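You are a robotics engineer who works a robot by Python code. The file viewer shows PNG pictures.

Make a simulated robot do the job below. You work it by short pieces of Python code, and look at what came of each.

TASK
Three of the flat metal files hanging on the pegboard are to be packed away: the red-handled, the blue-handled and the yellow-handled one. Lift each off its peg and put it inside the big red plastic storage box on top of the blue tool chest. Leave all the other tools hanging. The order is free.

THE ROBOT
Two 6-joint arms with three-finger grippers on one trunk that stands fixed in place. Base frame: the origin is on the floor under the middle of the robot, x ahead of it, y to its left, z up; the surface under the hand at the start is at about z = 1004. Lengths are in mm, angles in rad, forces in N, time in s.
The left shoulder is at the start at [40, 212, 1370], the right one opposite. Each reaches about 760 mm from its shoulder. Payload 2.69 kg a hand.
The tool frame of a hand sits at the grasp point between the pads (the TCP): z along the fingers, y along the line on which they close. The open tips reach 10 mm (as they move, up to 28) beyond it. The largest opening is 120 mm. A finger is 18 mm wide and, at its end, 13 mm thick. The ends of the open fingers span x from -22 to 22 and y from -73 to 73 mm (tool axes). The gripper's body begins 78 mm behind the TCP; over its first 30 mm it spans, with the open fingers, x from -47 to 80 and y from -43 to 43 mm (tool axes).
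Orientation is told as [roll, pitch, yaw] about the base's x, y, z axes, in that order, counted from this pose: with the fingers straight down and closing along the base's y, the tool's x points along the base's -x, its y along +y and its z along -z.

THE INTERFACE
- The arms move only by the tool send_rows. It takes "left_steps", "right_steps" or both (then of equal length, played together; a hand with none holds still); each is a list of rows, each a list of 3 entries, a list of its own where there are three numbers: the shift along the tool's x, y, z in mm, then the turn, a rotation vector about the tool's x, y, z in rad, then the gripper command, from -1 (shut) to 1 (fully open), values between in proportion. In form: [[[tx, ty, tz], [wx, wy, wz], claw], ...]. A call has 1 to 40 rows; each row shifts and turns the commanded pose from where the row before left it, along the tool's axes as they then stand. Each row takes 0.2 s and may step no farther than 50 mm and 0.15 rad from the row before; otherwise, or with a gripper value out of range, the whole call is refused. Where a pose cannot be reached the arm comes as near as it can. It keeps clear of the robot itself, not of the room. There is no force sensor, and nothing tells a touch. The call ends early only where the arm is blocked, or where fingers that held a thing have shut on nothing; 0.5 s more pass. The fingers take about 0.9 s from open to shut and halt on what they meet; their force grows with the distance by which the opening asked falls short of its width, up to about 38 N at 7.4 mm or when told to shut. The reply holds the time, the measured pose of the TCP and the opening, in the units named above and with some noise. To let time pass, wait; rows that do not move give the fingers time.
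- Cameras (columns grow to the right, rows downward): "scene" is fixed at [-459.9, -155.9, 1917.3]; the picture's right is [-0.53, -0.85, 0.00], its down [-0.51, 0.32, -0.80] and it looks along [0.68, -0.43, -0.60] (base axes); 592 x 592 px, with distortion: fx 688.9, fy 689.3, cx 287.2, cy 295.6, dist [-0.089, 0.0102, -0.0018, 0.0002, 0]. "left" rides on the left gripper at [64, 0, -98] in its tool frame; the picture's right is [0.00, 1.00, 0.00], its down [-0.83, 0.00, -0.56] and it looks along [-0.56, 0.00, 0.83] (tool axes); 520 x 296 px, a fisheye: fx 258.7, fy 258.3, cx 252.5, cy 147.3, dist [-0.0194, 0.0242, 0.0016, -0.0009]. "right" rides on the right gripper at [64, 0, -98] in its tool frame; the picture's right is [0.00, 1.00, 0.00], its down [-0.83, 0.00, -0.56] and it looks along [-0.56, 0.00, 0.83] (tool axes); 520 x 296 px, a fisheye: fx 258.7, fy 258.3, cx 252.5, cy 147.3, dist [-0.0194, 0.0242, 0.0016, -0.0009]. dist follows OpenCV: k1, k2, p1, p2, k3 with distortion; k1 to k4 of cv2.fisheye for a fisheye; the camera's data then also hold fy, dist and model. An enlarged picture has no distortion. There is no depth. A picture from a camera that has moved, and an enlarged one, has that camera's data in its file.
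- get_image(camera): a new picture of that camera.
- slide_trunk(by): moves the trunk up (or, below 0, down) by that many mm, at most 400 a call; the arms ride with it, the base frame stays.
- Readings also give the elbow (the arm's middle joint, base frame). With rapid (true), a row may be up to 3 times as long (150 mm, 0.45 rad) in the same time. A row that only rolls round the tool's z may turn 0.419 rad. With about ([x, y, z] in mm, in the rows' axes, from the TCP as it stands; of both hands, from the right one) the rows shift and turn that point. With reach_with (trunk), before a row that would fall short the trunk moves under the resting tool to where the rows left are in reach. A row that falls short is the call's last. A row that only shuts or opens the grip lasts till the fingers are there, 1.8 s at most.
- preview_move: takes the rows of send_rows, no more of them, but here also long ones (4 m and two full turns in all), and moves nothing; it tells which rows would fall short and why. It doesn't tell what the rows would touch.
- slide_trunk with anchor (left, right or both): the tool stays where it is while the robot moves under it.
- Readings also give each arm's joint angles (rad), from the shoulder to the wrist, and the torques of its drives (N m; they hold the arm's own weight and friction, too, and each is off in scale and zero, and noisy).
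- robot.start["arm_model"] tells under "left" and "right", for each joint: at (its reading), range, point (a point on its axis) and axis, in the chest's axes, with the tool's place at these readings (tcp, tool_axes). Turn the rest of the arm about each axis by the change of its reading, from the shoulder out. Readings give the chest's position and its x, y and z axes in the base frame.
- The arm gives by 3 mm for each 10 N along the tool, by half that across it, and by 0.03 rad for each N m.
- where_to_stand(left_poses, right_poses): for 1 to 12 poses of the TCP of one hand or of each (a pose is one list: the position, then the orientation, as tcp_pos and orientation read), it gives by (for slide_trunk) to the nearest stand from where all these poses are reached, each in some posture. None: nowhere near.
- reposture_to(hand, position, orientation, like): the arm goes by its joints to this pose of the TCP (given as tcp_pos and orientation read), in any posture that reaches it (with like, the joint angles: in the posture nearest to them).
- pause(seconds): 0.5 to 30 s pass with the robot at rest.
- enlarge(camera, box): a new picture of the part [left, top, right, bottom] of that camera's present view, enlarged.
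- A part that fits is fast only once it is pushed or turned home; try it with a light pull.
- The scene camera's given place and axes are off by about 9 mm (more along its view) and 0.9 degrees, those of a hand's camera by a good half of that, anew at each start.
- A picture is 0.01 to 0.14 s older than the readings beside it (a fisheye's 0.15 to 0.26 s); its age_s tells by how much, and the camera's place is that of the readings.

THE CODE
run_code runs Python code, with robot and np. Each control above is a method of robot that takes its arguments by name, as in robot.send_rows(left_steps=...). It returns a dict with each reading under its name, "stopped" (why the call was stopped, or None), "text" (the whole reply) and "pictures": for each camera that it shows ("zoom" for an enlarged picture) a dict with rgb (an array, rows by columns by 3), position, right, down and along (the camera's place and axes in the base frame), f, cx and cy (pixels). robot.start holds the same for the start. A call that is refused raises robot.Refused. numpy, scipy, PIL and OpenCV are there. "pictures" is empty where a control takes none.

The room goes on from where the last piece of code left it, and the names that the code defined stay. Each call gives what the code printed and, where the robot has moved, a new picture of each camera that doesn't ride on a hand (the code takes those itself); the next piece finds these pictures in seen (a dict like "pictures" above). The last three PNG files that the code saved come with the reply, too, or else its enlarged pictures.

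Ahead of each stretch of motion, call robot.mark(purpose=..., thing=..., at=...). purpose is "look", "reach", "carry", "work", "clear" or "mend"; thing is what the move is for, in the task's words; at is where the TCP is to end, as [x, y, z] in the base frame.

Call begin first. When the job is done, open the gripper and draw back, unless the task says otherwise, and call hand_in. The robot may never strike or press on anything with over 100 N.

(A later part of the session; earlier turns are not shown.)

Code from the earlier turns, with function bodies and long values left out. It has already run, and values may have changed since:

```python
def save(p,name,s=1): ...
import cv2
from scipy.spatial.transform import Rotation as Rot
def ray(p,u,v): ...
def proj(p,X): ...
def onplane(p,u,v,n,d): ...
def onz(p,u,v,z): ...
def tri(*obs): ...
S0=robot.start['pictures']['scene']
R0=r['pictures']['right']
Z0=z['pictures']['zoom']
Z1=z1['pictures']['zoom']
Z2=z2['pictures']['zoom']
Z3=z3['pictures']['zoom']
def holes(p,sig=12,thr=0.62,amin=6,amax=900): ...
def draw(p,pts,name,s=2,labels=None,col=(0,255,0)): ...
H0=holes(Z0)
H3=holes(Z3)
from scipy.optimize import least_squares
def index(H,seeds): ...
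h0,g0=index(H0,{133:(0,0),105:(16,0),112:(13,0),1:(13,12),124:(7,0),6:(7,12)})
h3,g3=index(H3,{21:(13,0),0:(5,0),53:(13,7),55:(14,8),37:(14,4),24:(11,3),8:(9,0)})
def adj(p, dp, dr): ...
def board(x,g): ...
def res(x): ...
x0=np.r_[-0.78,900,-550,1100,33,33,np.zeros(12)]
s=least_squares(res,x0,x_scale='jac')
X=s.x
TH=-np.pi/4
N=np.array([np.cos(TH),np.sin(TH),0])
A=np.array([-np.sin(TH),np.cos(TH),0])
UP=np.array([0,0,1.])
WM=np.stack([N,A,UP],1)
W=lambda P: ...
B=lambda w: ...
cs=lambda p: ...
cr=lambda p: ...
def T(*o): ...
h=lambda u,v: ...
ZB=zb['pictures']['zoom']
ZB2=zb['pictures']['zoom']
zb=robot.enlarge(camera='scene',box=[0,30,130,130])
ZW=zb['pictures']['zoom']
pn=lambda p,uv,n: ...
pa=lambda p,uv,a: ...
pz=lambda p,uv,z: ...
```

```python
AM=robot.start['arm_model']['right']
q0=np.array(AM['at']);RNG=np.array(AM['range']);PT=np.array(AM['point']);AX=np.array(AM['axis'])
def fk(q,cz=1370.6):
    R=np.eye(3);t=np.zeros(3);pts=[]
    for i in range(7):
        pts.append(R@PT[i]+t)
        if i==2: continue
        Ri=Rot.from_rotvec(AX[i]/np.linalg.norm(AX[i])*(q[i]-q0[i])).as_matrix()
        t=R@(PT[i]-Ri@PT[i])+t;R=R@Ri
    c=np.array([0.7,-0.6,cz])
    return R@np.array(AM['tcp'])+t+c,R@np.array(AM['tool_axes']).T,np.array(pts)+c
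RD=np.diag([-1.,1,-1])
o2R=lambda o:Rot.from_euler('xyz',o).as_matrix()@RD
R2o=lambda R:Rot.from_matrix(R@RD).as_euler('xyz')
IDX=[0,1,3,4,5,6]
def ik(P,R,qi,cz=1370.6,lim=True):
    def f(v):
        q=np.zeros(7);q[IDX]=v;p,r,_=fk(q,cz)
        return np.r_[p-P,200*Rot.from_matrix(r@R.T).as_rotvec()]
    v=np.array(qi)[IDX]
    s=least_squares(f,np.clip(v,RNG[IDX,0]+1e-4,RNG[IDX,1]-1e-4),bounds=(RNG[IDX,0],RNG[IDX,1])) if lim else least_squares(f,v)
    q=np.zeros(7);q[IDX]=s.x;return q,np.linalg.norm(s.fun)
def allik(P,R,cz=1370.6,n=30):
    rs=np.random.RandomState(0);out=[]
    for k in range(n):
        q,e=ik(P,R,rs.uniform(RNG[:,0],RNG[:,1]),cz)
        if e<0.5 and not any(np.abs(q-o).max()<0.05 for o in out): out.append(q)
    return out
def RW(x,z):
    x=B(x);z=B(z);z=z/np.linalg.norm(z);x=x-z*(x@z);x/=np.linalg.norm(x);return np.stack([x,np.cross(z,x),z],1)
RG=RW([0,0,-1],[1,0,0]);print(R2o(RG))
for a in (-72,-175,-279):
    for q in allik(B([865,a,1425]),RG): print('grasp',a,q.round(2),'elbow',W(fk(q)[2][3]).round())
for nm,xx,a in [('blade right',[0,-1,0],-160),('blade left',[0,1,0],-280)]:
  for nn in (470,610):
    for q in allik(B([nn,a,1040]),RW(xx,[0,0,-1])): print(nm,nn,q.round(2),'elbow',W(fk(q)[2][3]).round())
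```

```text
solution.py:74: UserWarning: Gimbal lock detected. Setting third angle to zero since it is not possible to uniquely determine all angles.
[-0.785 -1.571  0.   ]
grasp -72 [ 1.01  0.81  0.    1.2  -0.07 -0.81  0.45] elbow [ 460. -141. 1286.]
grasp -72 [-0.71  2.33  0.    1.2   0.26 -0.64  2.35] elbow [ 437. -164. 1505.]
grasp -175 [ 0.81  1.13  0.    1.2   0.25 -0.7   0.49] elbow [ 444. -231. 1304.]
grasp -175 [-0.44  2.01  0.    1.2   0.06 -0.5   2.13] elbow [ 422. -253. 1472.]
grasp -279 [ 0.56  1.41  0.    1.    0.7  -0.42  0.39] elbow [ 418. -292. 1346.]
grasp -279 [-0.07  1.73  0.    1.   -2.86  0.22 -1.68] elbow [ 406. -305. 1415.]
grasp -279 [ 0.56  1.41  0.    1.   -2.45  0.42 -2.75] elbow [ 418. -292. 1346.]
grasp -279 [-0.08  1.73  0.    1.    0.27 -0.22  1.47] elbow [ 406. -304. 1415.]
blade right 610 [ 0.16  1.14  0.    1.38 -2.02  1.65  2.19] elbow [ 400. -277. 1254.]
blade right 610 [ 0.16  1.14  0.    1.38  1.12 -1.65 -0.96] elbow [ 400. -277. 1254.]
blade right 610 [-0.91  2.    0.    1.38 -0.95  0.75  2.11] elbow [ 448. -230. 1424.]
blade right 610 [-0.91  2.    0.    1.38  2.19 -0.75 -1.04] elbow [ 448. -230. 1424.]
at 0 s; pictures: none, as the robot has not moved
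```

```python
import warnings;warnings.filterwarnings('ignore')
def RGr(yaw=0,pitch=0):
    y,p=np.radians([yaw,pitch]);return RW([0,0,-1],[np.cos(y)*np.cos(p),np.sin(y)*np.cos(p),-np.sin(p)])
def RPl(ang,pitch=0):
    t,p=np.radians([ang,pitch]);b=np.array([-np.sin(t),-np.cos(t),0]);return RW(b,np.array([0,0,-np.cos(p)])+np.sin(p)*b)
qd=np.array([0.8,1.0,0,1.2,0.25,-0.7,0.49]);qp=np.array([0.16,1.0,0,1.38,1.12,-1.65,-0.96])
for dz in (0,-50,-80,-110):
  for yaw,pitch in ((0,0),(-5,0),(-5,5)):
    s=''
    for a,nn in ((-279,868),(-279,825),(-279,790),(-240,760),(-175,760),(-72,760)):
        q,e=ik(B([nn,a,1435]),RGr(yaw,pitch),qd,1370+dz);s+=f' | e{e:.0f} j2 {q[1]:.2f} j4 {q[3]:.2f} j6 {q[5]:.2f}'
    print(dz,yaw,pitch,s)
  s=''
  for nn in (620,570,520,470):
    q,e=ik(B([nn,-150,1035]),RPl(20),qp,1370+dz);s+=f' | {nn} e{e:.0f} {q[IDX].round(2)}'
  print('   place',s)
```

```text
0 0 0  | e0 j2 1.35 j4 0.96 j6 -0.48 | e29 j2 1.57 j4 1.12 j6 -0.51 | e56 j2 1.57 j4 1.24 j6 -0.77 | e62 j2 1.57 j4 1.57 j6 -1.08 | e31 j2 1.57 j4 1.75 j6 -1.11 | e0 j2 1.02 j4 1.84 j6 -1.26
0 -5 0  | e0 j2 1.31 j4 1.01 j6 -0.55 | e23 j2 1.57 j4 1.21 j6 -0.64 | e49 j2 1.57 j4 1.35 j6 -0.88 | e52 j2 1.57 j4 1.62 j6 -1.16 | e20 j2 1.57 j4 1.79 j6 -1.18 | e0 j2 0.91 j4 1.82 j6 -1.33
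0 -5 5  | e0 j2 1.26 j4 0.97 j6 -0.69 | e17 j2 1.57 j4 1.21 j6 -0.71 | e41 j2 1.57 j4 1.33 j6 -0.94 | e45 j2 1.57 j4 1.59 j6 -1.19 | e15 j2 1.57 j4 1.77 j6 -1.20 | e0 j2 0.89 j4 1.79 j6 -1.42
   place  | 620 e0 [ 0.27  1.06  1.31  1.01 -1.7  -0.66] | 570 e0 [-0.11  1.29  1.62  1.28 -1.47 -0.39] | 520 e12 [-0.46  1.57  1.83  1.45 -1.17 -0.15] | 470 e27 [-0.51  1.57  2.03  1.34 -1.21  0.08]
-50 0 0  | e0 j2 1.22 j4 0.86 j6 -0.67 | e11 j2 1.57 j4 1.15 j6 -0.61 | e36 j2 1.57 j4 1.25 j6 -0.83 | e43 j2 1.57 j4 1.52 j6 -1.08 | e17 j2 1.57 j4 1.72 j6 -1.09 | e0 j2 0.94 j4 1.77 j6 -1.33
-50 -5 0  | e0 j2 1.20 j4 0.91 j6 -0.69 | e7 j2 1.57 j4 1.22 j6 -0.69 | e31 j2 1.57 j4 1.34 j6 -0.90 | e35 j2 1.57 j4 1.59 j6 -1.14 | e7 j2 1.57 j4 1.76 j6 -1.16 | e0 j2 0.84 j4 1.75 j6 -1.38
-50 -5 5  | e0 j2 1.15 j4 0.85 j6 -0.81 | e0 j2 1.50 j4 1.22 j6 -0.83 | e21 j2 1.57 j4 1.33 j6 -0.97 | e26 j2 1.57 j4 1.57 j6 -1.18 | e0 j2 1.53 j4 1.74 j6 -1.20 | e0 j2 0.81 j4 1.71 j6 -1.47
   place  | 620 e0 [ 0.32  1.14  1.38  1.09 -1.81 -0.61] | 570 e2 [-0.25  1.57  1.67  1.55 -1.34 -0.33] | 520 e24 [-0.27  1.57  1.84  1.51 -1.4  -0.16] | 470 e40 [-0.3   1.57  2.07  1.44 -1.45  0.08]
-80 0 0  | e0 j2 1.15 j4 0.76 j6 -0.74 | e0 j2 1.48 j4 1.16 j6 -0.73 | e22 j2 1.57 j4 1.26 j6 -0.86 | e29 j2 1.57 j4 1.51 j6 -1.07 | e5 j2 1.57 j4 1.70 j6 -1.07 | e0 j2 0.88 j4 1.72 j6 -1.36
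-80 -5 0  | e0 j2 1.13 j4 0.82 j6 -0.74 | e0 j2 1.40 j4 1.20 j6 -0.83 | e17 j2 1.57 j4 1.34 j6 -0.91 | e22 j2 1.57 j4 1.57 j6 -1.12 | e0 j2 1.38 j4 1.72 j6 -1.23 | e0 j2 0.79 j4 1.70 j6 -1.40
-80 -5 5  | e0 j2 1.07 j4 0.73 j6 -0.83 | e0 j2 1.28 j4 1.15 j6 -1.00 | e7 j2 1.57 j4 1.33 j6 -0.98 | e13 j2 1.57 j4 1.55 j6 -1.17 | e0 j2 1.25 j4 1.68 j6 -1.37 | e0 j2 0.76 j4 1.65 j6 -1.48
   place  | 620 e0 [ 0.38  1.17  1.4   1.12 -1.88 -0.6 ] | 570 e6 [-0.13  1.57  1.67  1.56 -1.46 -0.33] | 520 e28 [-0.15  1.57  1.85  1.54 -1.53 -0.16] | 470 e44 [-0.17  1.57  2.08  1.51 -1.58  0.08]
-110 0 0  | e0 j2 1.07 j4 0.61 j6 -0.76 | e0 j2 1.27 j4 1.07 j6 -0.92 | e6 j2 1.57 j4 1.28 j6 -0.86 | e14 j2 1.57 j4 1.50 j6 -1.05 | e0 j2 1.31 j4 1.65 j6 -1.22 | e0 j2 0.81 j4 1.65 j6 -1.39
-110 -5 0  | e0 j2 1.05 j4 0.69 j6 -0.75 | e0 j2 1.24 j4 1.12 j6 -0.94 | e3 j2 1.57 j4 1.34 j6 -0.91 | e8 j2 1.57 j4 1.56 j6 -1.10 | e0 j2 1.19 j4 1.65 j6 -1.32 | e0 j2 0.74 j4 1.63 j6 -1.41
-110 -5 5  | e0 j2 1.00 j4 0.55 j6 -0.80 | e0 j2 1.16 j4 1.05 j6 -1.07 | e0 j2 1.34 j4 1.29 j6 -1.15 | e0 j2 1.44 j4 1.54 j6 -1.24 | e0 j2 1.10 j4 1.60 j6 -1.44 | e0 j2 0.70 j4 1.57 j6 -1.49
   place  | 620 e0 [ 0.46  1.19  1.41  1.12 -1.97 -0.59] | 570 e8 [-0.02  1.57  1.67  1.57 -1.58 -0.34] | 520 e30 [-0.02  1.57  1.85  1.58 -1.66 -0.16] | 470 e46 [-0.04  1.57  2.09  1.57 -1.71  0.08]
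at 0 s; pictures: none, as the robot has not moved
```

```python
qu=np.array([-0.6,2.2,0,1.2,0.2,-0.6,2.3]);qpu=np.array([-0.91,2.0,0,1.38,2.19,-0.75,-0.8])
def show(tag,w,R,qi,cz=1370):
    q,e=ik(B(w),R,qi,cz);print(tag,w,f'e{e:.0f}',q[IDX].round(2),'elb',W(fk(q,cz)[2][3]).round());return q
for cz in (1370,1270):
  print('cz',cz)
  for a in (-71,-175,-279):
    for nn in (866,815,780): show('g',[nn,a,1440],RGr(),qu,cz)
  for nn in (625,575,530):
    for zz in (1035,1200): show('p',[nn,-135,zz],RPl(20),qpu,cz)
qa,_=ik(B([780,-71,1435]),RGr(),qu)
for t in np.linspace(0,1,11):
    p,R,pts=fk(q0+(qa-q0)*t);print(round(t,1),W(p).round(),'z',W(R[:,2]).round(2),'x',W(R[:,0]).round(2),'wrist',W(pts[5]).round(),'elb',W(pts[3]).round())
```

```text
cz 1370
g [866, -71, 1440] e0 [-0.69  2.34  1.17  0.3  -0.61  2.3 ] elb [ 435. -163. 1510.]
g [815, -71, 1440] e0 [-0.46  2.25  1.53  0.27 -0.84  2.16] elb [ 415. -208. 1523.]
g [780, -71, 1440] e0 [-0.32  2.18  1.73  0.27 -0.98  2.06] elb [ 405. -237. 1520.]
g [866, -175, 1440] e0 [-0.43  2.04  1.17  0.12 -0.47  2.08] elb [ 421. -251. 1478.]
g [815, -175, 1440] e0 [ 0.2   1.62  1.52  0.26 -0.76  1.28] elb [ 403. -312. 1391.]
g [780, -175, 1440] e20 [ 0.3   1.57  1.67  0.27 -0.99  1.18] elb [ 405. -310. 1378.]
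g [866, -279, 1440] e0 [-0.12  1.78  0.97  0.35 -0.2   1.47] elb [ 406. -300. 1428.]
g [815, -279, 1440] e35 [ 0.43  1.57  1.15  0.67 -0.59  0.65] elb [ 404. -311. 1382.]
g [780, -279, 1440] e61 [ 0.54  1.57  1.28  0.65 -0.86  0.64] elb [ 403. -312. 1384.]
p [625, -135, 1035] e0 [-1.06  2.15  1.28  2.46 -0.7  -0.81] elb [ 461. -187. 1424.]
p [625, -135, 1200] e0 [-0.44  2.07  1.37  2.14 -1.24 -0.63] elb [ 421. -245. 1484.]
p [575, -135, 1035] e0 [-0.83  1.97  1.6   1.94 -0.73 -0.4 ] elb [ 443. -240. 1427.]
p [575, -135, 1200] e0 [-0.05  1.78  1.67  1.78 -1.5  -0.34] elb [ 403. -303. 1431.]
p [530, -135, 1035] e0 [-0.45  1.57  1.84  1.45 -1.14 -0.14] elb [ 404. -311. 1358.]
p [530, -135, 1200] e14 [ 0.2   1.57  1.85  1.63 -1.81 -0.15] elb [ 405. -310. 1376.]
cz 1270
g [866, -71, 1440] e0 [-0.6   2.44  0.95  0.79 -0.41  1.81] elb [ 419. -150. 1439.]
g [815, -71, 1440] e0 [-0.34  2.38  1.35  0.62 -0.65  1.86] elb [ 391. -197. 1461.]
g [780, -71, 1440] e0 [-0.2   2.34  1.55  0.59 -0.79  1.83] elb [ 375. -223. 1465.]
g [866, -175, 1440] e0 [-0.39  2.2   0.95  0.76 -0.29  1.54] elb [ 411. -224. 1419.]
g [815, -175, 1440] e0 [-0.01  2.05  1.34  0.61 -0.59  1.4 ] elb [ 383. -285. 1405.]
g [780, -175, 1440] e0 [ 0.25  1.91  1.55  0.59 -0.8   1.21] elb [ 377. -315. 1371.]
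g [866, -279, 1440] e0 [-0.32  2.05  0.67  2.07 -0.15  0.05] elb [ 411. -257. 1390.]
g [815, -279, 1440] e0 [ 0.42  1.77  1.16  0.91 -0.57  0.59] elb [ 384. -324. 1333.]
g [780, -279, 1440] e14 [ 0.84  1.57  1.3   0.76 -0.92  0.35] elb [ 399. -316. 1291.]
p [625, -135, 1035] e0 [-0.62  2.04  1.38  2.15 -1.04 -0.63] elb [ 434. -235. 1363.]
p [625, -135, 1200] e0 [-0.33  2.21  1.2   2.27 -1.47 -0.73] elb [ 404. -230. 1427.]
p [575, -135, 1035] e0 [-0.2   1.71  1.69  1.68 -1.35 -0.31] elb [ 409. -302. 1304.]
p [575, -135, 1200] e0 [-0.04  2.08  1.53  2.08 -1.56 -0.47] elb [ 384. -280. 1411.]
p [530, -135, 1035] e17 [-0.06  1.57  1.85  1.56 -1.58 -0.15] elb [ 406. -310. 1268.]
p [530, -135, 1200] e0 [ 0.23  1.91  1.77  1.95 -1.74 -0.25] elb [ 378. -314. 1371.]
0.0 [ 537.  -20. 1336.] z [ 0.  0. -1.] x [-0.71 -0.71 -0.  ] wrist [ 537.  -20. 1556.] elb [ 359. -177. 1597.]
0.1 [ 573.  -50. 1328.] z [ 0.14 -0.11 -0.98] x [-0.8  -0.6  -0.05] wrist [ 542.  -26. 1544.] elb [ 365. -183. 1590.]
0.2 [ 608.  -77. 1326.] z [ 0.28 -0.21 -0.94] x [-0.85 -0.5  -0.15] wrist [ 546.  -31. 1532.] elb [ 371. -189. 1583.]
0.3 [ 643.  -98. 1331.] z [ 0.43 -0.28 -0.86] x [-0.86 -0.42 -0.29] wrist [ 549.  -37. 1520.] elb [ 377. -195. 1576.]
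0.4 [ 675. -113. 1340.] z [ 0.56 -0.32 -0.76] x [-0.82 -0.36 -0.45] wrist [ 552.  -42. 1508.] elb [ 382. -201. 1568.]
0.5 [ 705. -122. 1353.] z [ 0.68 -0.34 -0.65] x [-0.73 -0.31 -0.61] wrist [ 555.  -48. 1496.] elb [ 387. -207. 1561.]
0.6 [ 731. -124. 1369.] z [ 0.79 -0.32 -0.52] x [-0.6  -0.27 -0.75] wrist [ 557.  -53. 1484.] elb [ 392. -213. 1553.]
0.7 [ 752. -119. 1387.] z [ 0.88 -0.28 -0.39] x [-0.45 -0.22 -0.87] wrist [ 558.  -57. 1472.] elb [ 396. -219. 1544.]
0.8 [ 768. -108. 1404.] z [ 0.95 -0.21 -0.25] x [-0.29 -0.17 -0.94] wrist [ 559.  -62. 1459.] elb [ 400. -225. 1536.]
0.9 [ 777.  -91. 1421.] z [ 0.99 -0.11 -0.12] x [-0.13 -0.09 -0.99] wrist [ 560.  -67. 1447.] elb [ 403. -231. 1527.]
1.0 [ 780.  -71. 1435.] z [ 1.  0. -0.] x [-0.  0. -1.] wrist [ 560.  -71. 1435.] elb [ 406. -237. 1518.]
at 0 s; pictures: none, as the robot has not moved
```

```python
from scipy.spatial.transform import Slerp
claw=lambda w:float(np.clip(w/60-1,-1,1))
CMD={'P':np.array(robot.start['right_tcp_pos']),'R':o2R(robot.start['right_orientation']),'g':1.0}
LAST=robot.start
def timed(Ps,Rs,vmax=40,wmax=0.13,ramp=2):
    # dense path -> evenly paced poses with soft start and end; vmax may vary along the path
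    Ps=np.array(Ps);rr=Rot.from_matrix(np.array(Rs))
    dl=np.linalg.norm(np.diff(Ps,axis=0),axis=1);da=(rr[:-1].inv()*rr[1:]).magnitude()
    vm=np.broadcast_to(vmax,(len(Ps),))[1:]
    c=np.r_[0,np.cumsum(np.maximum(np.maximum(dl/vm,da/wmax),1e-7))]
    n=max(1,int(np.ceil(c[-1])))
    while True:
        w=np.array([min(1,(i+1)/(ramp+1),(n-i)/(ramp+1)) for i in range(n)])
        if w.sum()>=c[-1]: break
        n+=1
    u=np.clip(np.cumsum(w)/w.sum()*c[-1],0,c[-1])
    return [np.array([np.interp(x,c,Ps[:,k]) for k in range(3)]) for x in u],list(Slerp(c,rr)(u).as_matrix())
def mkrows(Ps,Rs,gs):
    P,R=CMD['P'],CMD['R'];rows=[];gs=np.broadcast_to(gs,(len(Ps),))
    for p,r,g in zip(Ps,Rs,gs):
        rows.append([(R.T@(p-P)).tolist(),Rot.from_matrix(R.T@r).as_rotvec().tolist(),float(g)]);P,R=p,r
    return rows
def status(o):
    R=o2R(o['right_orientation'])
    print('stopped',o['stopped'],'t',o['time'],'tcpW',W(o['right_tcp_pos']).round(1),'cmdW',W(CMD['P']).round(1),'rot err',Rot.from_matrix(CMD['R'].T@R).as_rotvec().round(3),'grip',o['right_grip_width'])
    print(' q',o['right_joint angles'],'tau',o['right_joint torques'],'chest',o['chest position'])
def send(Ps,Rs,gs):
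    global LAST
    rows=mkrows(Ps,Rs,gs);o=robot.send_rows(right_steps=rows);LAST=o
    CMD.update(P=np.array(Ps[-1]),R=np.array(Rs[-1]),g=rows[-1][2]);status(o)
    if o['stopped']: print(o['text'])
    return o
def check(Ps,Rs,cz=None,qi=None,extra=None,prev=True):
    q=np.array(LAST['right_joint angles']) if qi is None else qi;cz=cz or LAST['chest position'][2]
    for p,r in zip(Ps,Rs):
        q,e=ik(p,r,q,cz);pts=fk(q,cz)[2]
        print(W(p).round(),f'e{e:.0f}',q[IDX].round(2),'wr',W(pts[5]).round(),'el',W(pts[3]).round(),*( [W(p+r@np.array(x)).round() for x in extra] if extra else []))
    if prev: print(robot.preview_move(right_steps=mkrows(Ps,Rs,CMD['g']))['text'])
    return q
def wristline(P1,R1,P2,R2,n=60,L=220):
    ts=np.linspace(0,1,n);Rs=Slerp([0,1],Rot.from_matrix([R1,R2]))(ts).as_matrix()
    w1,w2=P1-L*R1[:,2],P2-L*R2[:,2]
    return [w1+(w2-w1)*t+L*r[:,2] for t,r in zip(ts,Rs)],list(Rs)
PRE=B([785,-71,1435])
Ps,Rs=timed(*wristline(CMD['P'],CMD['R'],PRE,RG))
check(Ps,Rs)
```

```text
[ 545.  -16. 1332.] e0 [-0.26  2.54  1.59  2.52 -1.26  0.03] wr [ 537.  -19. 1552.] el [ 360. -176. 1596.]
[ 562.  -12. 1328.] e0 [-0.27  2.52  1.6   2.46 -1.18  0.08] wr [ 538.  -22. 1547.] el [ 363. -179. 1593.]
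[ 587.   -8. 1324.] e0 [-0.27  2.49  1.61  2.37 -1.06  0.16] wr [ 540.  -25. 1538.] el [ 367. -184. 1589.]
[ 613.   -5. 1322.] e0 [-0.27  2.47  1.63  2.26 -0.96  0.26] wr [ 542.  -29. 1530.] el [ 371. -189. 1584.]
[ 637.   -4. 1323.] e0 [-0.28  2.44  1.64  2.13 -0.86  0.38] wr [ 544.  -33. 1521.] el [ 375. -193. 1579.]
[ 661.   -4. 1327.] e0 [-0.28  2.42  1.65  1.97 -0.78  0.52] wr [ 546.  -37. 1512.] el [ 378. -198. 1574.]
[ 683.   -5. 1333.] e0 [-0.29  2.39  1.67  1.79 -0.71  0.69] wr [ 548.  -41. 1504.] el [ 382. -202. 1568.]
[ 704.   -8. 1341.] e0 [-0.29  2.36  1.67  1.58 -0.66  0.88] wr [ 550.  -44. 1495.] el [ 386. -206. 1563.]
[ 723.  -13. 1352.] e0 [-0.3   2.34  1.68  1.35 -0.64  1.1 ] wr [ 552.  -48. 1487.] el [ 389. -211. 1557.]
[ 740.  -19. 1363.] e0 [-0.3   2.31  1.69  1.12 -0.65  1.31] wr [ 554.  -52. 1478.] el [ 393. -215. 1551.]
[ 754.  -27. 1376.] e0 [-0.31  2.28  1.7   0.89 -0.68  1.52] wr [ 556.  -56. 1469.] el [ 396. -219. 1545.]
[ 766.  -36. 1390.] e0 [-0.32  2.26  1.7   0.7  -0.73  1.7 ] wr [ 558.  -60. 1461.] el [ 399. -222. 1538.]
[ 775.  -46. 1405.] e0 [-0.33  2.23  1.7   0.52 -0.8   1.85] wr [ 561.  -63. 1452.] el [ 402. -226. 1532.]
[ 781.  -58. 1420.] e0 [-0.34  2.21  1.7   0.38 -0.88  1.98] wr [ 563.  -67. 1444.] el [ 405. -229. 1526.]
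[ 784.  -67. 1430.] e0 [-0.34  2.19  1.7   0.29 -0.94  2.05] wr [ 564.  -70. 1438.] el [ 407. -232. 1521.]
[ 785.  -71. 1435.] e0 [-0.35  2.18  1.7   0.25 -0.97  2.09] wr [ 565.  -71. 1435.] el [ 408. -233. 1519.]
every row is in reach
at 0 s; pictures: scene
```

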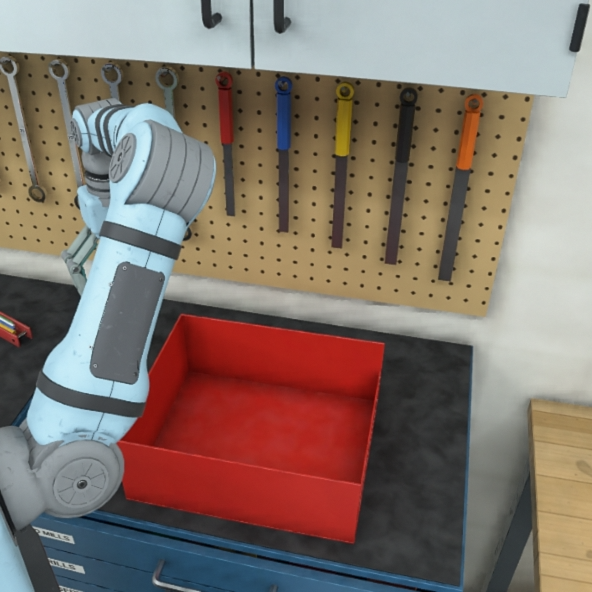

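```python
robot.mark(purpose='reach',thing='red-handled file',at=B([866,-71,1435]).tolist())
o=send(Ps,Rs,np.linspace(1,claw(56),len(Ps)))
R1=robot.get_image(camera='right')['pictures']['right'];save(R1,'r.png',2)
E1=robot.enlarge(camera='right',box=[105,0,401,296])['pictures']['zoom'];save(E1,'e.png',2)
```

```text
stopped None t 3.7 tcpW [ 784.2  -72.8 1436.5] cmdW [ 785.  -71. 1435.] rot err [-0.001 -0.    -0.004] grip 55.7
 q [-0.339, 2.173, 0.0, 1.7, 0.253, -0.965, 2.073] tau [10.28, 9.43, -0.01, -3.05, -1.1, -0.82, -0.05] chest [0.7, -0.7, 1370.6]
at 4 s; pictures: scene, r.png, e.png
```

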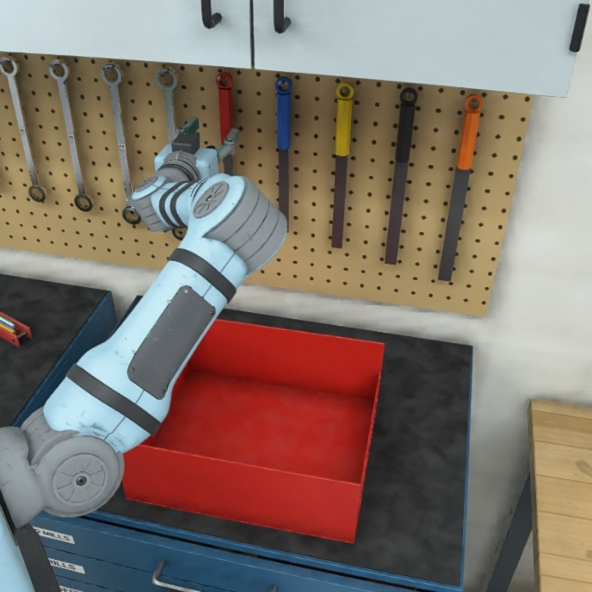

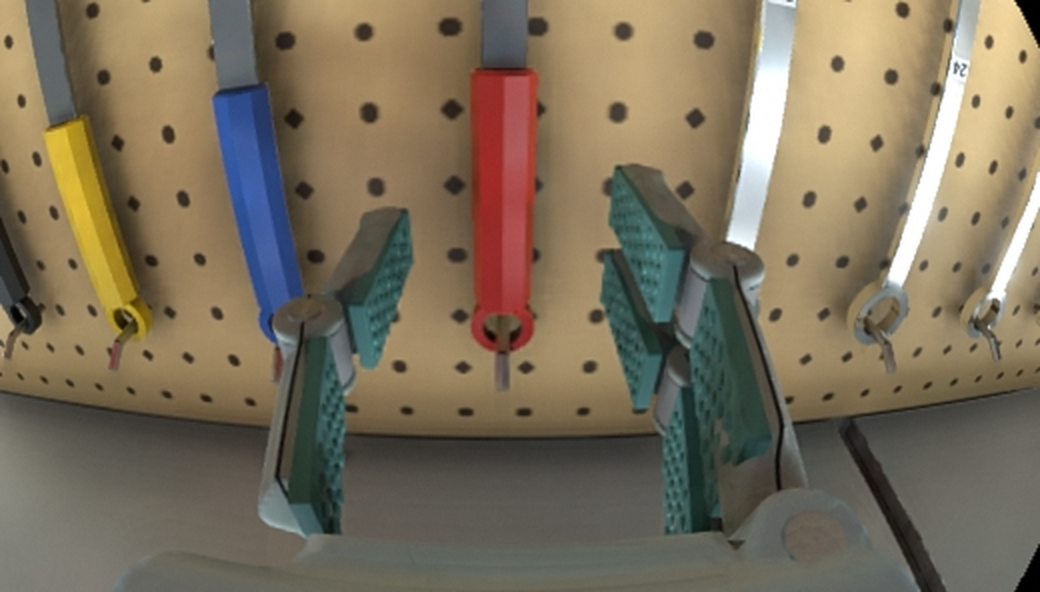

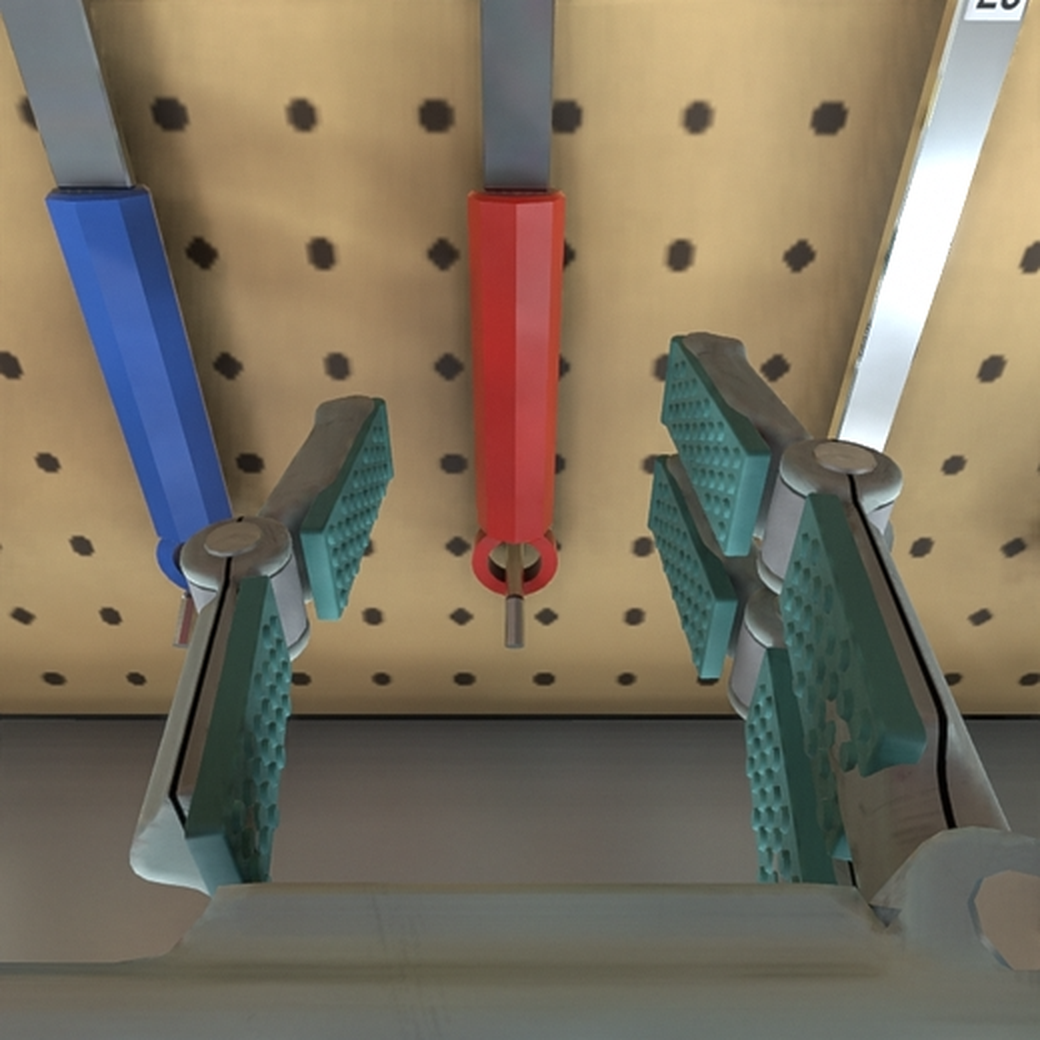

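```python
def shot(n=8):
    os_=[robot.get_image(camera='right') for _ in range(n)];ps=[o['pictures']['right'] for o in os_]
    p=dict(ps[-1])
    for k in ('position','right','down','along'): p[k]=np.mean([q[k] for q in ps],0)
    p['rgb']=np.mean([q['rgb'] for q in ps],0).astype(np.uint8)
    M=np.stack([p['right'],p['down'],p['along']],1);U,_,Vt=np.linalg.svd(M);M=U@Vt
    t=np.arctan2(0.5559,0.8313);Mt=np.array([[0,1,0],[-np.cos(t),0,-np.sin(t)],[-np.sin(t),0,np.cos(t)]]).T
    p['R']=M@Mt.T;p['tcp']=p['position']-p['R']@np.array([64,0,-98.])
    print('cam sd',np.std([q['position'] for q in ps],0).round(2),'tcpW',W(p['tcp']).round(1),[k for k in os_[0] if 'tcp' in k])
    return p
def zoom(p,box):
    e=robot.enlarge(camera='right',box=box)['pictures']['zoom']
    for k in ('position','right','down','along'): e[k]=p[k]
    return e
R1=shot();E1=zoom(R1,[105,0,401,296])
def match(p,**kw):
    H=holes(p,**kw);pc=cr(p);th,d,a0,z0,sa,sz=X[:6]
    n=np.array([np.cos(th),np.sin(th),0]);a=np.array([-np.sin(th),np.cos(th),0])
    P=np.array([onplane(pc,u,v,n,d) for u,v in H]);g=np.c_[(P@a-a0)/sa,(P[:,2]-z0)/sz];gi=np.round(g);ok=np.abs(g-gi).max(1)<0.3
    print(len(H),ok.sum(),'mean off mm',((g-gi)[ok].mean(0)*sa).round(1));return H[ok],gi[ok]
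views=[[(Z3,h3,g3,0.5)],[(R1,*match(R1,sig=8,amin=4),0.4),(E1,*match(E1,sig=20),0.6)]]
def bundle():
    global X
    def res(x):
        out=[((proj(adj(Z0,x[6:9],x[9:12]),board(x,g0))-h0)/0.5).ravel(),x[6:9]/[5,5,8],x[9:12]/0.009,x[12:15]/3,x[15:18]/0.006]
        for i,vs in enumerate(views):
            e=x[18+6*i:24+6*i];out+=[e[:3]/0.8,e[3:]/0.002]
            for p,hh,gg,sd in vs: out.append(((proj(adj(p,x[12:15]+e[:3],x[15:18]+e[3:]),board(x,gg))-hh)/sd).ravel())
        return np.concatenate(out)
    s=least_squares(res,np.r_[X[:18],np.zeros(6*len(views))],x_scale='jac',loss='soft_l1',f_scale=2);X=s.x
    print(X[:6],'\n',X[6:12],'\n',X[12:18],'\n',X[18:].reshape(-1,6),np.sqrt(np.mean(s.fun**2)))
    print('sd',np.sqrt(np.diag(np.linalg.inv(s.jac.T@s.jac)))[:18])
bundle()
cv=lambda p,i:adj(p,X[12:15]+X[18+6*i:21+6*i],X[15:18]+X[21+6*i:24+6*i])
Ey=zoom(R1,[25,130,95,200]);save(Ey,'ey.png',2)
Er=zoom(R1,[221,140,281,200]);save(Er,'er.png',2)
```

```text
cam sd [0. 0. 0.] tcpW [ 785.6  -72.4 1436.6] []
85 0 mean off mm [nan nan]
28 0 mean off mm [nan nan]
Traceback (most recent call last):
  File "code12", line 33, in <module>
    bundle()
    ~~~~~~^^
  File "code12", line 30, in bundle
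    s=least_squares(res,np.r_[X[:18],np.zeros(6*len(views))],x_scale='jac',loss='soft_l1',f_scale=2);X=s.x
  File "code12", line 28, in res
    for p,hh,gg,sd in vs: out.append(((proj(adj(p,x[12:15]+e[:3],x[15:18]+e[3:]),board(x,gg))-hh)/sd).ravel())
                                       ~~~~^^^^^^^^^^^^^^^^^^^^^^^^^^^^^^^^^^^^^^^^^^^^^^^^^^
  File "code2", line 19, in proj
    return o[:,0,:]
           ~^^^^^^^
TypeError: 'NoneType' object is not subscriptable
at 4 s; pictures: 025_zoom.png
```

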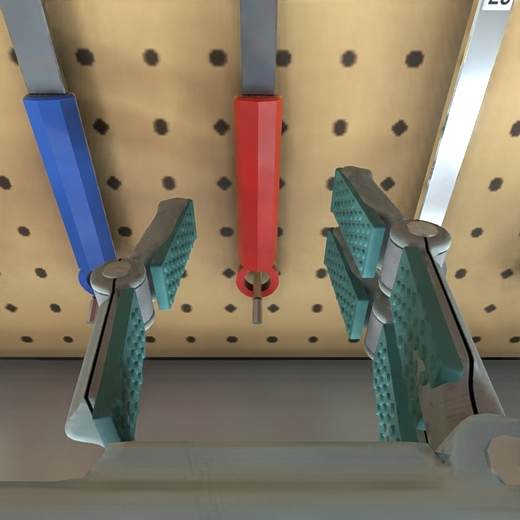

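```python
H=holes(E1,sig=20);th,d,a0,z0,sa,sz=X[:6]
P=np.array([W(onplane(cr(E1),u,v,N,d)) for u,v in H]);print(np.c_[H*2,(P[:,1]-a0)/sa,(P[:,2]-z0)/sz].round(2))
print('handle bottom',pn(cr(E1),h(517,190),880),'ring c',pn(cr(E1),h(515,560),876))
```

```text
[[ 168.81  113.33   11.82    8.4 ]
 [ 301.46  114.18   12.84    8.4 ]
 [ 434.35  114.79   13.87    8.4 ]
 [ 696.55  116.58   15.9     8.41]
 [ 828.06  117.43   16.91    8.41]
 [ 320.85  252.88   12.84    9.43]
 [ 679.04  254.44   15.9     9.43]
 [ 798.4   255.23   16.92    9.43]
 [ 336.76  365.44   12.83   10.44]
 [ 990.56  367.81   18.94   10.43]
 [  47.03  461.69    9.73   11.49]
 [ 952.83  464.19   18.95   11.46]
 [  81.08  544.87    9.72   12.54]
 [ 920.44  546.58   18.96   12.5 ]
 [1013.67  546.45   19.98   12.49]
 [  21.67  615.16    8.66   13.57]
 [ 109.86  615.27    9.71   13.57]
 [ 372.11  615.6    12.82   13.55]
 [ 460.12  615.73   13.86   13.54]
 [ 545.71  615.73   14.87   13.54]
 [ 633.24  615.84   15.9    13.53]
 [ 979.75  616.25   19.98   13.51]
 [  52.95  677.83    8.65   14.63]
 [ 135.42  677.92    9.7    14.62]
 [ 380.91  678.07   12.81   14.6 ]
 [ 463.3   678.07   13.86   14.59]
 [ 543.4   678.17   14.87   14.59]
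 [ 625.39  678.21   15.9    14.58]]
handle bottom [ 880.   -73.5 1402.7] ring c [ 876.   -73.7 1517.7]
at 4 s; pictures: none, as the robot has not moved
```

```python
def match(p,off=(0,0),**kw):
    H=holes(p,**kw);pc=cr(p);th,d,a0,z0,sa,sz=X[:6]
    n=np.array([np.cos(th),np.sin(th),0]);a=np.array([-np.sin(th),np.cos(th),0])
    P=np.array([onplane(pc,u,v,n,d) for u,v in H]);g=np.c_[(P@a-a0)/sa,(P[:,2]-z0)/sz]-off;gi=np.round(g);ok=np.abs(g-gi).max(1)<0.3
    print(len(H),ok.sum(),'mean off mm',((g-gi)[ok].mean(0)*sa).round(1));return H[ok],gi[ok]
views=[[(Z3,h3,g3,0.5)],[(R1,*match(R1,(-.13,.47),sig=8,amin=4),0.4),(E1,*match(E1,(-.13,.47),sig=20),0.6)]]
bundle()
cv=lambda p,i:adj(p,X[12:15]+X[18+6*i:21+6*i],X[15:18]+X[21+6*i:24+6*i])
Ey=zoom(R1,[25,130,95,200]);save(Ey,'ey.png',2)
Er=zoom(R1,[221,140,281,200]);save(Er,'er.png',2)
Ef=zoom(R1,[170,60,350,240]);save(Ef,'ef.png',2)
print('box BL top',T((cs(ZB),*h(310,131)),(cv(ZB2,0),*h(602,794))))
print('box BL floor',T((cs(ZB),*h(340,350)),(cv(ZB2,0),*h(668,670))))
S1=seen['scene']
print('chest corner',T((cs(S1),138.5,296),(cv(ZB2,0),*h(709,1031))))
```

```text
85 79 mean off mm [-0.4 -0. ]
28 28 mean off mm [-0.2  1.1]
[  -0.787  886.831 -563.952 1109.968   33.646   33.638] 
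 [-0.686  3.222 10.61  -0.006 -0.001 -0.006] 
 [-0.236  0.329 -7.778  0.008 -0.     0.003] 
 [[ 0.621  0.51  -0.303 -0.003 -0.003  0.   ]
 [-0.642 -0.483 -0.04   0.006  0.003  0.   ]] 0.5353740149746479
sd [0.002 2.528 4.283 2.959 0.256 0.257 3.016 2.002 7.457 0.001 0.002 0.001
 2.406 1.647 1.062 0.003 0.002 0.001]
box BL top (array([ 684.5,  -31.6, 1139.6]), array([0.4, 0.4]))
box BL floor (array([ 680.8,  -35.4, 1005.2]), array([0.8, 0.8]))
chest corner (array([901.2, 164.9, 985.3]), array([1.9, 1.9]))
at 4 s; pictures: ey.png, er.png, ef.png
```

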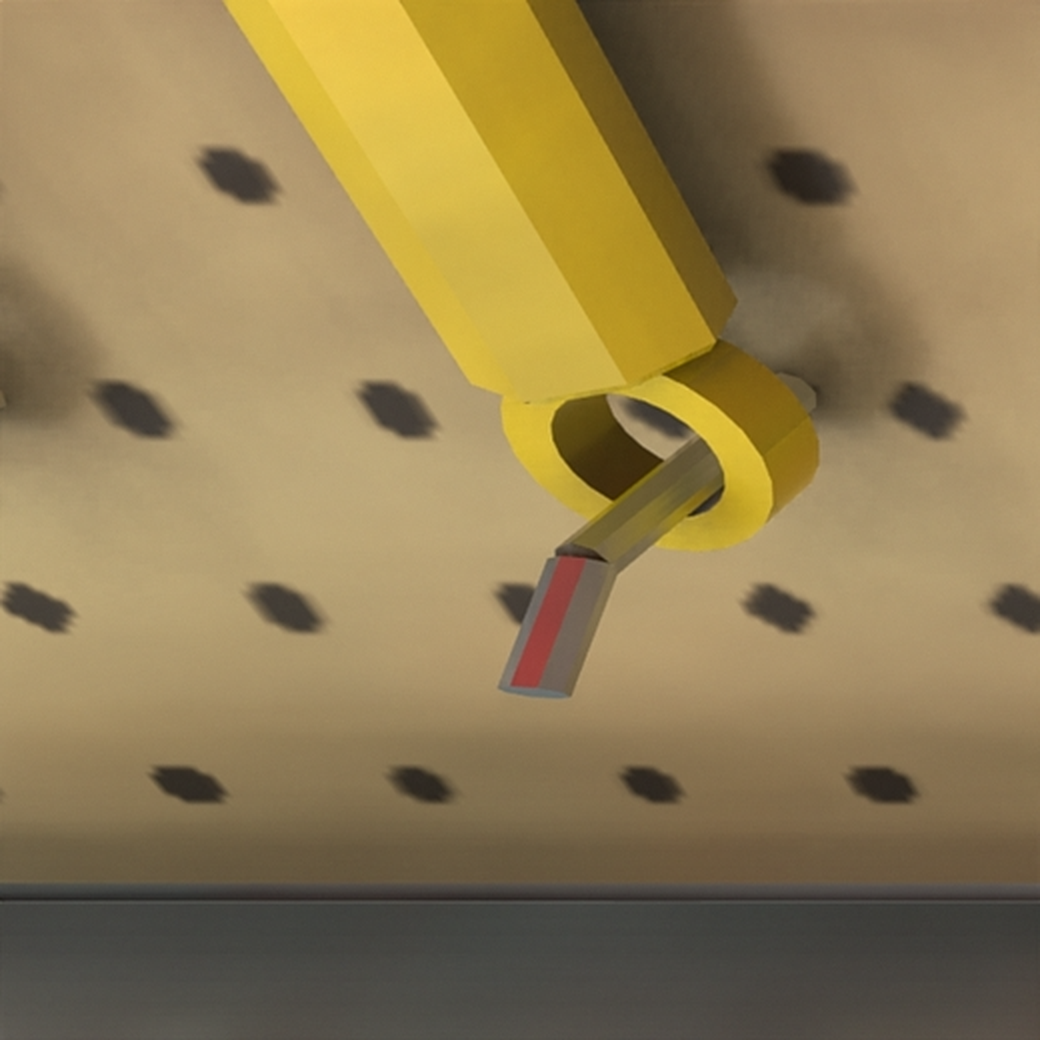

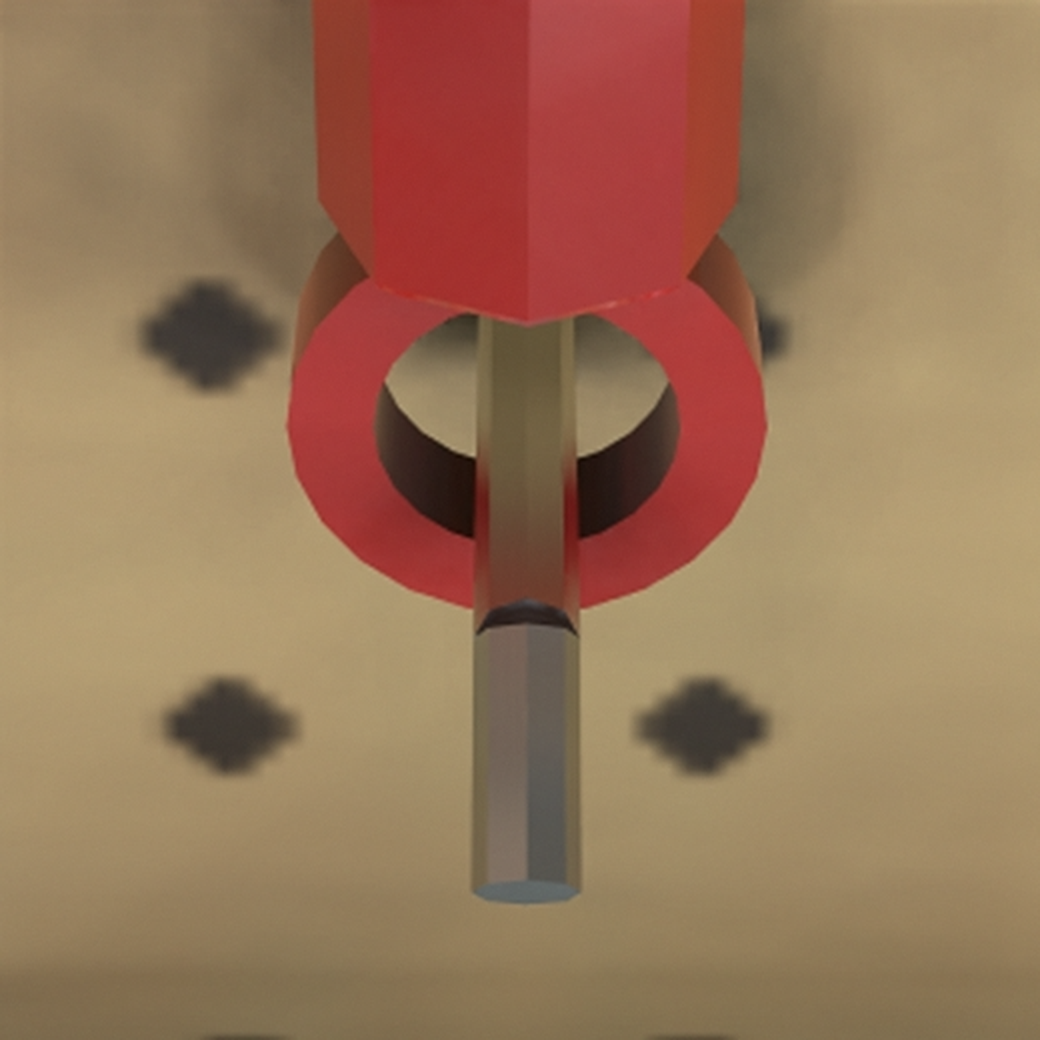

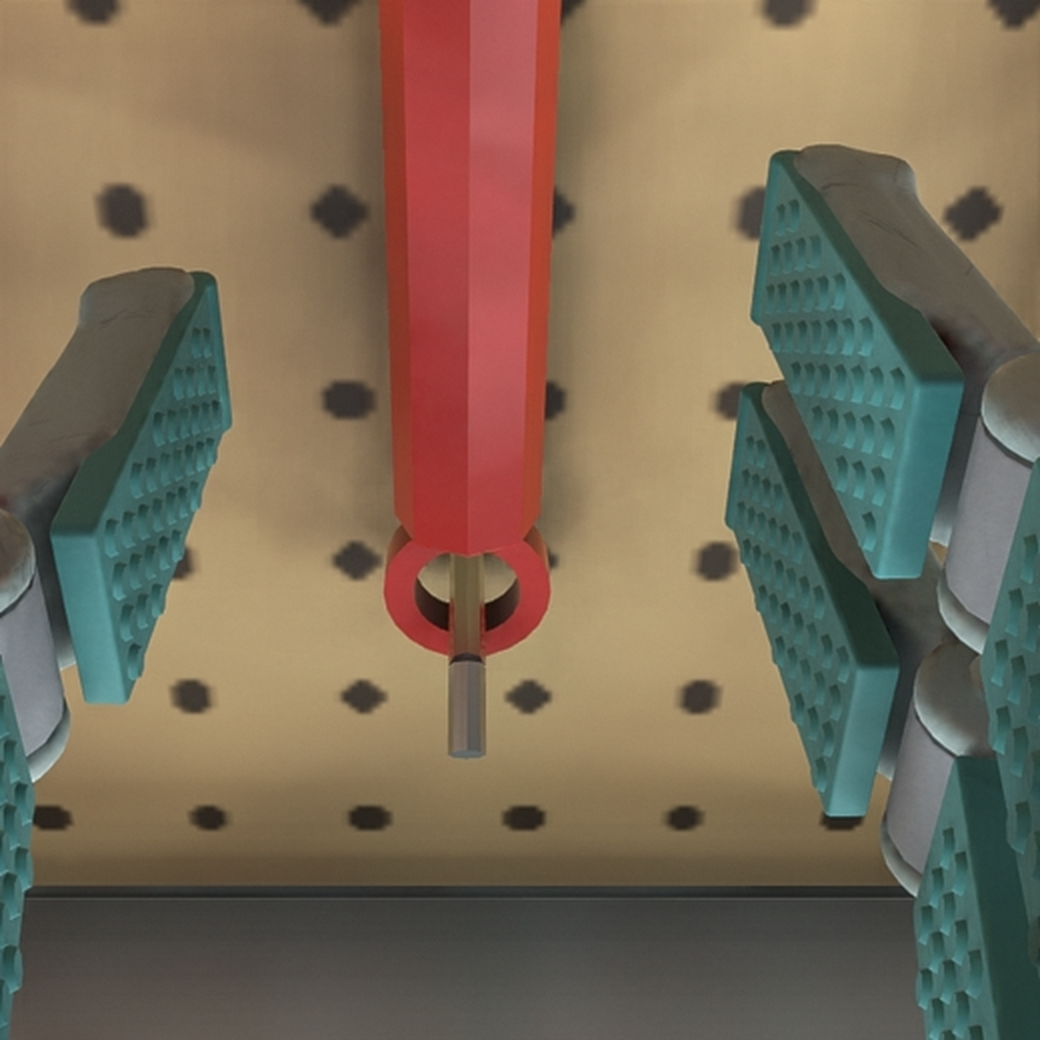

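```python
t_=np.arctan2(0.5559,0.8313)
def toolcam(p):
    q=dict(p);q.update(position=np.array([64,0,-98.]),right=np.array([0,1.,0]),down=np.array([-np.cos(t_),0,-np.sin(t_)]),along=np.array([-np.sin(t_),0,np.cos(t_)]));return q
fo=[(-1,0,1,0,(215,275)),(-1,0,-1,0,(232,427)),(-1,0,1,1,(98,536)),(-1,0,-1,1,(127,704)),
    (1,1,1,0,(771,155)),(1,1,-1,0,(751,319)),(1,1,1,1,(917,380)),(1,1,-1,1,(877,579)),
    (1,-1,1,0,(742,386)),(1,-1,-1,0,(725,524)),(1,-1,1,1,(861,666)),(1,-1,-1,1,(830,817))]
def fres(dp,dr,zt,L,hw,off,half):
    p=adj(toolcam(Ef),dp,dr)
    return (proj(p,[[k*off+e*hw,s*half,zt-b*L] for s,k,e,b,_ in fo])-np.array([h(*f[4]) for f in fo])).ravel()
s=least_squares(lambda x:np.r_[fres(x[:3],x[3:6],*x[6:])/0.8,x[:3]/5,x[3:6]/0.01,(x[6]-25)/3,(x[8]-9)/0.5,(x[9]+x[8]-22)/0.4,(x[10]-27.9)/0.2],np.r_[np.zeros(6),25,38,9,13,28],x_scale='jac')
print(s.x,np.sqrt(np.mean(s.fun**2)),'cam in tool',adj(toolcam(Ef),s.x[:3],s.x[3:6])['position'],'bundle',adj(toolcam(Ef),X[12:15],X[15:18])['position'])
for dp,dr in ((s.x[:3],s.x[3:6]),(X[12:15],X[15:18]),(np.zeros(3),np.zeros(3))):
    print('open tip',[onplane(adj(toolcam(ZB2),dp,dr),*h(*uv),[0,1,0],-60).round(1) for uv in [(493,774),(520,869)]],[onplane(adj(toolcam(R0),dp,dr),*h(*uv),[0,1,0],60).round(1) for uv in [(748,197),(737,262),(716,332)]])
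    print(' now tip',[onplane(adj(toolcam(Ef),dp,dr),*h(*f[4]),[0,1,0],27.9*f[0]).round(1) for f in fo if f[3]==0])
print('red ring front c',T((cs(Z1),113,153),(cv(Er,1),*h(527,424))))
print('red tip',T((cs(Z1),82,135),(cv(Er,1),*h(526,892))))
print('red bend',T((cs(Z1),98,151),(cv(Er,1),*h(526,635))))
print('yel ring front c',T((cs(Z2),264,158),(cv(Ey,1),*h(638,456))))
print('yel tip',T((cs(Z2),253,141),(cv(Ey,1),*h(535,692))))
print('yel bend',T((cs(Z2),259,156),(cv(Ey,1),*h(583,563))))
print('handle bottom front edge',T((cs(Z1),128,527),(cv(E1,1),*h(517,204))))
print('cab bottom at wall',pn(cv(Ef,1),h(500,890),887))
```

```text
[-2.371  6.257 -2.806  0.046  0.008  0.    27.092 48.561  8.288 12.321
 28.157] 2.4729634524119906 cam in tool [  60.359   -2.371 -103.81 ] bundle [  68.05    -0.236 -104.649]
open tip [array([  7.2, -60. ,  11.6]), array([-10.6, -60. ,  12.4])] [array([20.3, 60. , 10.5]), array([ 2.4, 60. ,  9.1]), array([-21.7,  60. ,  11.2])]
 now tip [array([  8. , -27.9,  28.5]), array([-10.3, -27.9,  29.6]), array([21.2, 27.9, 26.8]), array([ 3.8, 27.9, 27. ]), array([-4.2, 27.9, 27.5]), array([-22. ,  27.9,  27.8])]
open tip [array([ 10. , -60. ,  10.4]), array([ -8. , -60. ,  10.3])] [array([24.1, 60. ,  6.3]), array([ 6.5, 60. ,  4.4]), array([-17.5,  60. ,   5.9])]
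 now tip [array([  8.9, -27.9,  30.3]), array([ -9.8, -27.9,  29.9]), array([25.4, 27.9, 19.8]), array([ 8.4, 27.9, 19.9]), array([ 0.5, 27.9, 20.3]), array([-17.1,  27.9,  20.5])]
open tip [array([  4.6, -60. ,  16.9]), array([-13.5, -60. ,  16.7])] [array([19.5, 60. , 12.3]), array([ 2. , 60. , 10.2]), array([-21.8,  60. ,  11.3])]
 now tip [array([  3.1, -27.9,  37.4]), array([-15.8, -27.9,  37.2]), array([20.7, 27.9, 25.4]), array([ 3.9, 27.9, 25.1]), array([-3.9, 27.9, 25.4]), array([-21.2,  27.9,  25.2])]
red ring front c (array([ 865.4,  -73.7, 1505.4]), array([0.4, 0.4]))
red tip (array([ 840.3,  -73.5, 1519.1]), array([0.2, 0.2]))
red bend (array([ 852.2,  -73.7, 1510.5]), array([0.4, 0.4]))
yel ring front c (array([ 864.7, -278.8, 1505.4]), array([0.2, 0.2]))
yel tip (array([ 840.3, -278.9, 1519.2]), array([0.5, 0.5]))
yel bend (array([ 852.3, -278.9, 1510.8]), array([0.7, 0.7]))
handle bottom front edge (array([ 857.1,  -74.3, 1394.8]), array([1.3, 1.3]))
cab bottom at wall [ 887.   -65.6 1604.6]
at 4 s; pictures: none, as the robot has not moved
```

```python
def line(P1,P2,n=30): return [P1+(P2-P1)*t for t in np.linspace(0,1,n)]
G=B([855.5,-72.7,1436])
robot.mark(purpose='reach',thing='red-handled file',at=G.tolist())
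Ps,Rs=timed(line(CMD['P'],G),[RG]*30,vmax=20)
o=send(Ps,Rs,claw(56))
R2=shot(1);E2=zoom(R2,[105,0,401,296]);save(R2,'r.png',2);save(E2,'e.png',2)
views.append([(R2,*match(R2,sig=12,amin=4),0.4),(E2,*match(E2,sig=28),0.6)]);bundle()
```

```text
stopped None t 5.5 tcpW [ 855.6  -73.1 1435.1] cmdW [ 855.5  -72.7 1436. ] rot err [ 0.002 -0.001 -0.004] grip 55.7
 q [-0.641, 2.314, 0.0, 1.257, 0.276, -0.663, 2.276] tau [12.53, 8.22, 0.05, -4.02, -0.69, -1.25, -0.05] chest [0.7, -0.7, 1370.6]
cam sd [0. 0. 0.] tcpW [ 856.2  -73.4 1436.4] []
54 54 mean off mm [ 2.5 -0.4]
16 16 mean off mm [ 1.3 -0.1]
[  -0.787  885.045 -559.94  1112.661   33.371   33.344] 
 [-1.663  2.901 19.398 -0.005 -0.001 -0.006] 
 [-0.517  0.524 -6.597  0.005 -0.002  0.003] 
 [[ 0.493  0.407 -0.279 -0.001 -0.002 -0.   ]
 [-0.145 -0.27  -1.038  0.009  0.004  0.001]
 [-0.373 -0.091  0.97  -0.002 -0.001 -0.001]] 0.6433810826634826
sd [0.002 2.114 3.952 2.746 0.233 0.235 2.926 1.93  6.946 0.001 0.002 0.001
 2.43  1.638 0.958 0.002 0.002 0.001]
at 5 s; pictures: scene, r.png, e.png
```

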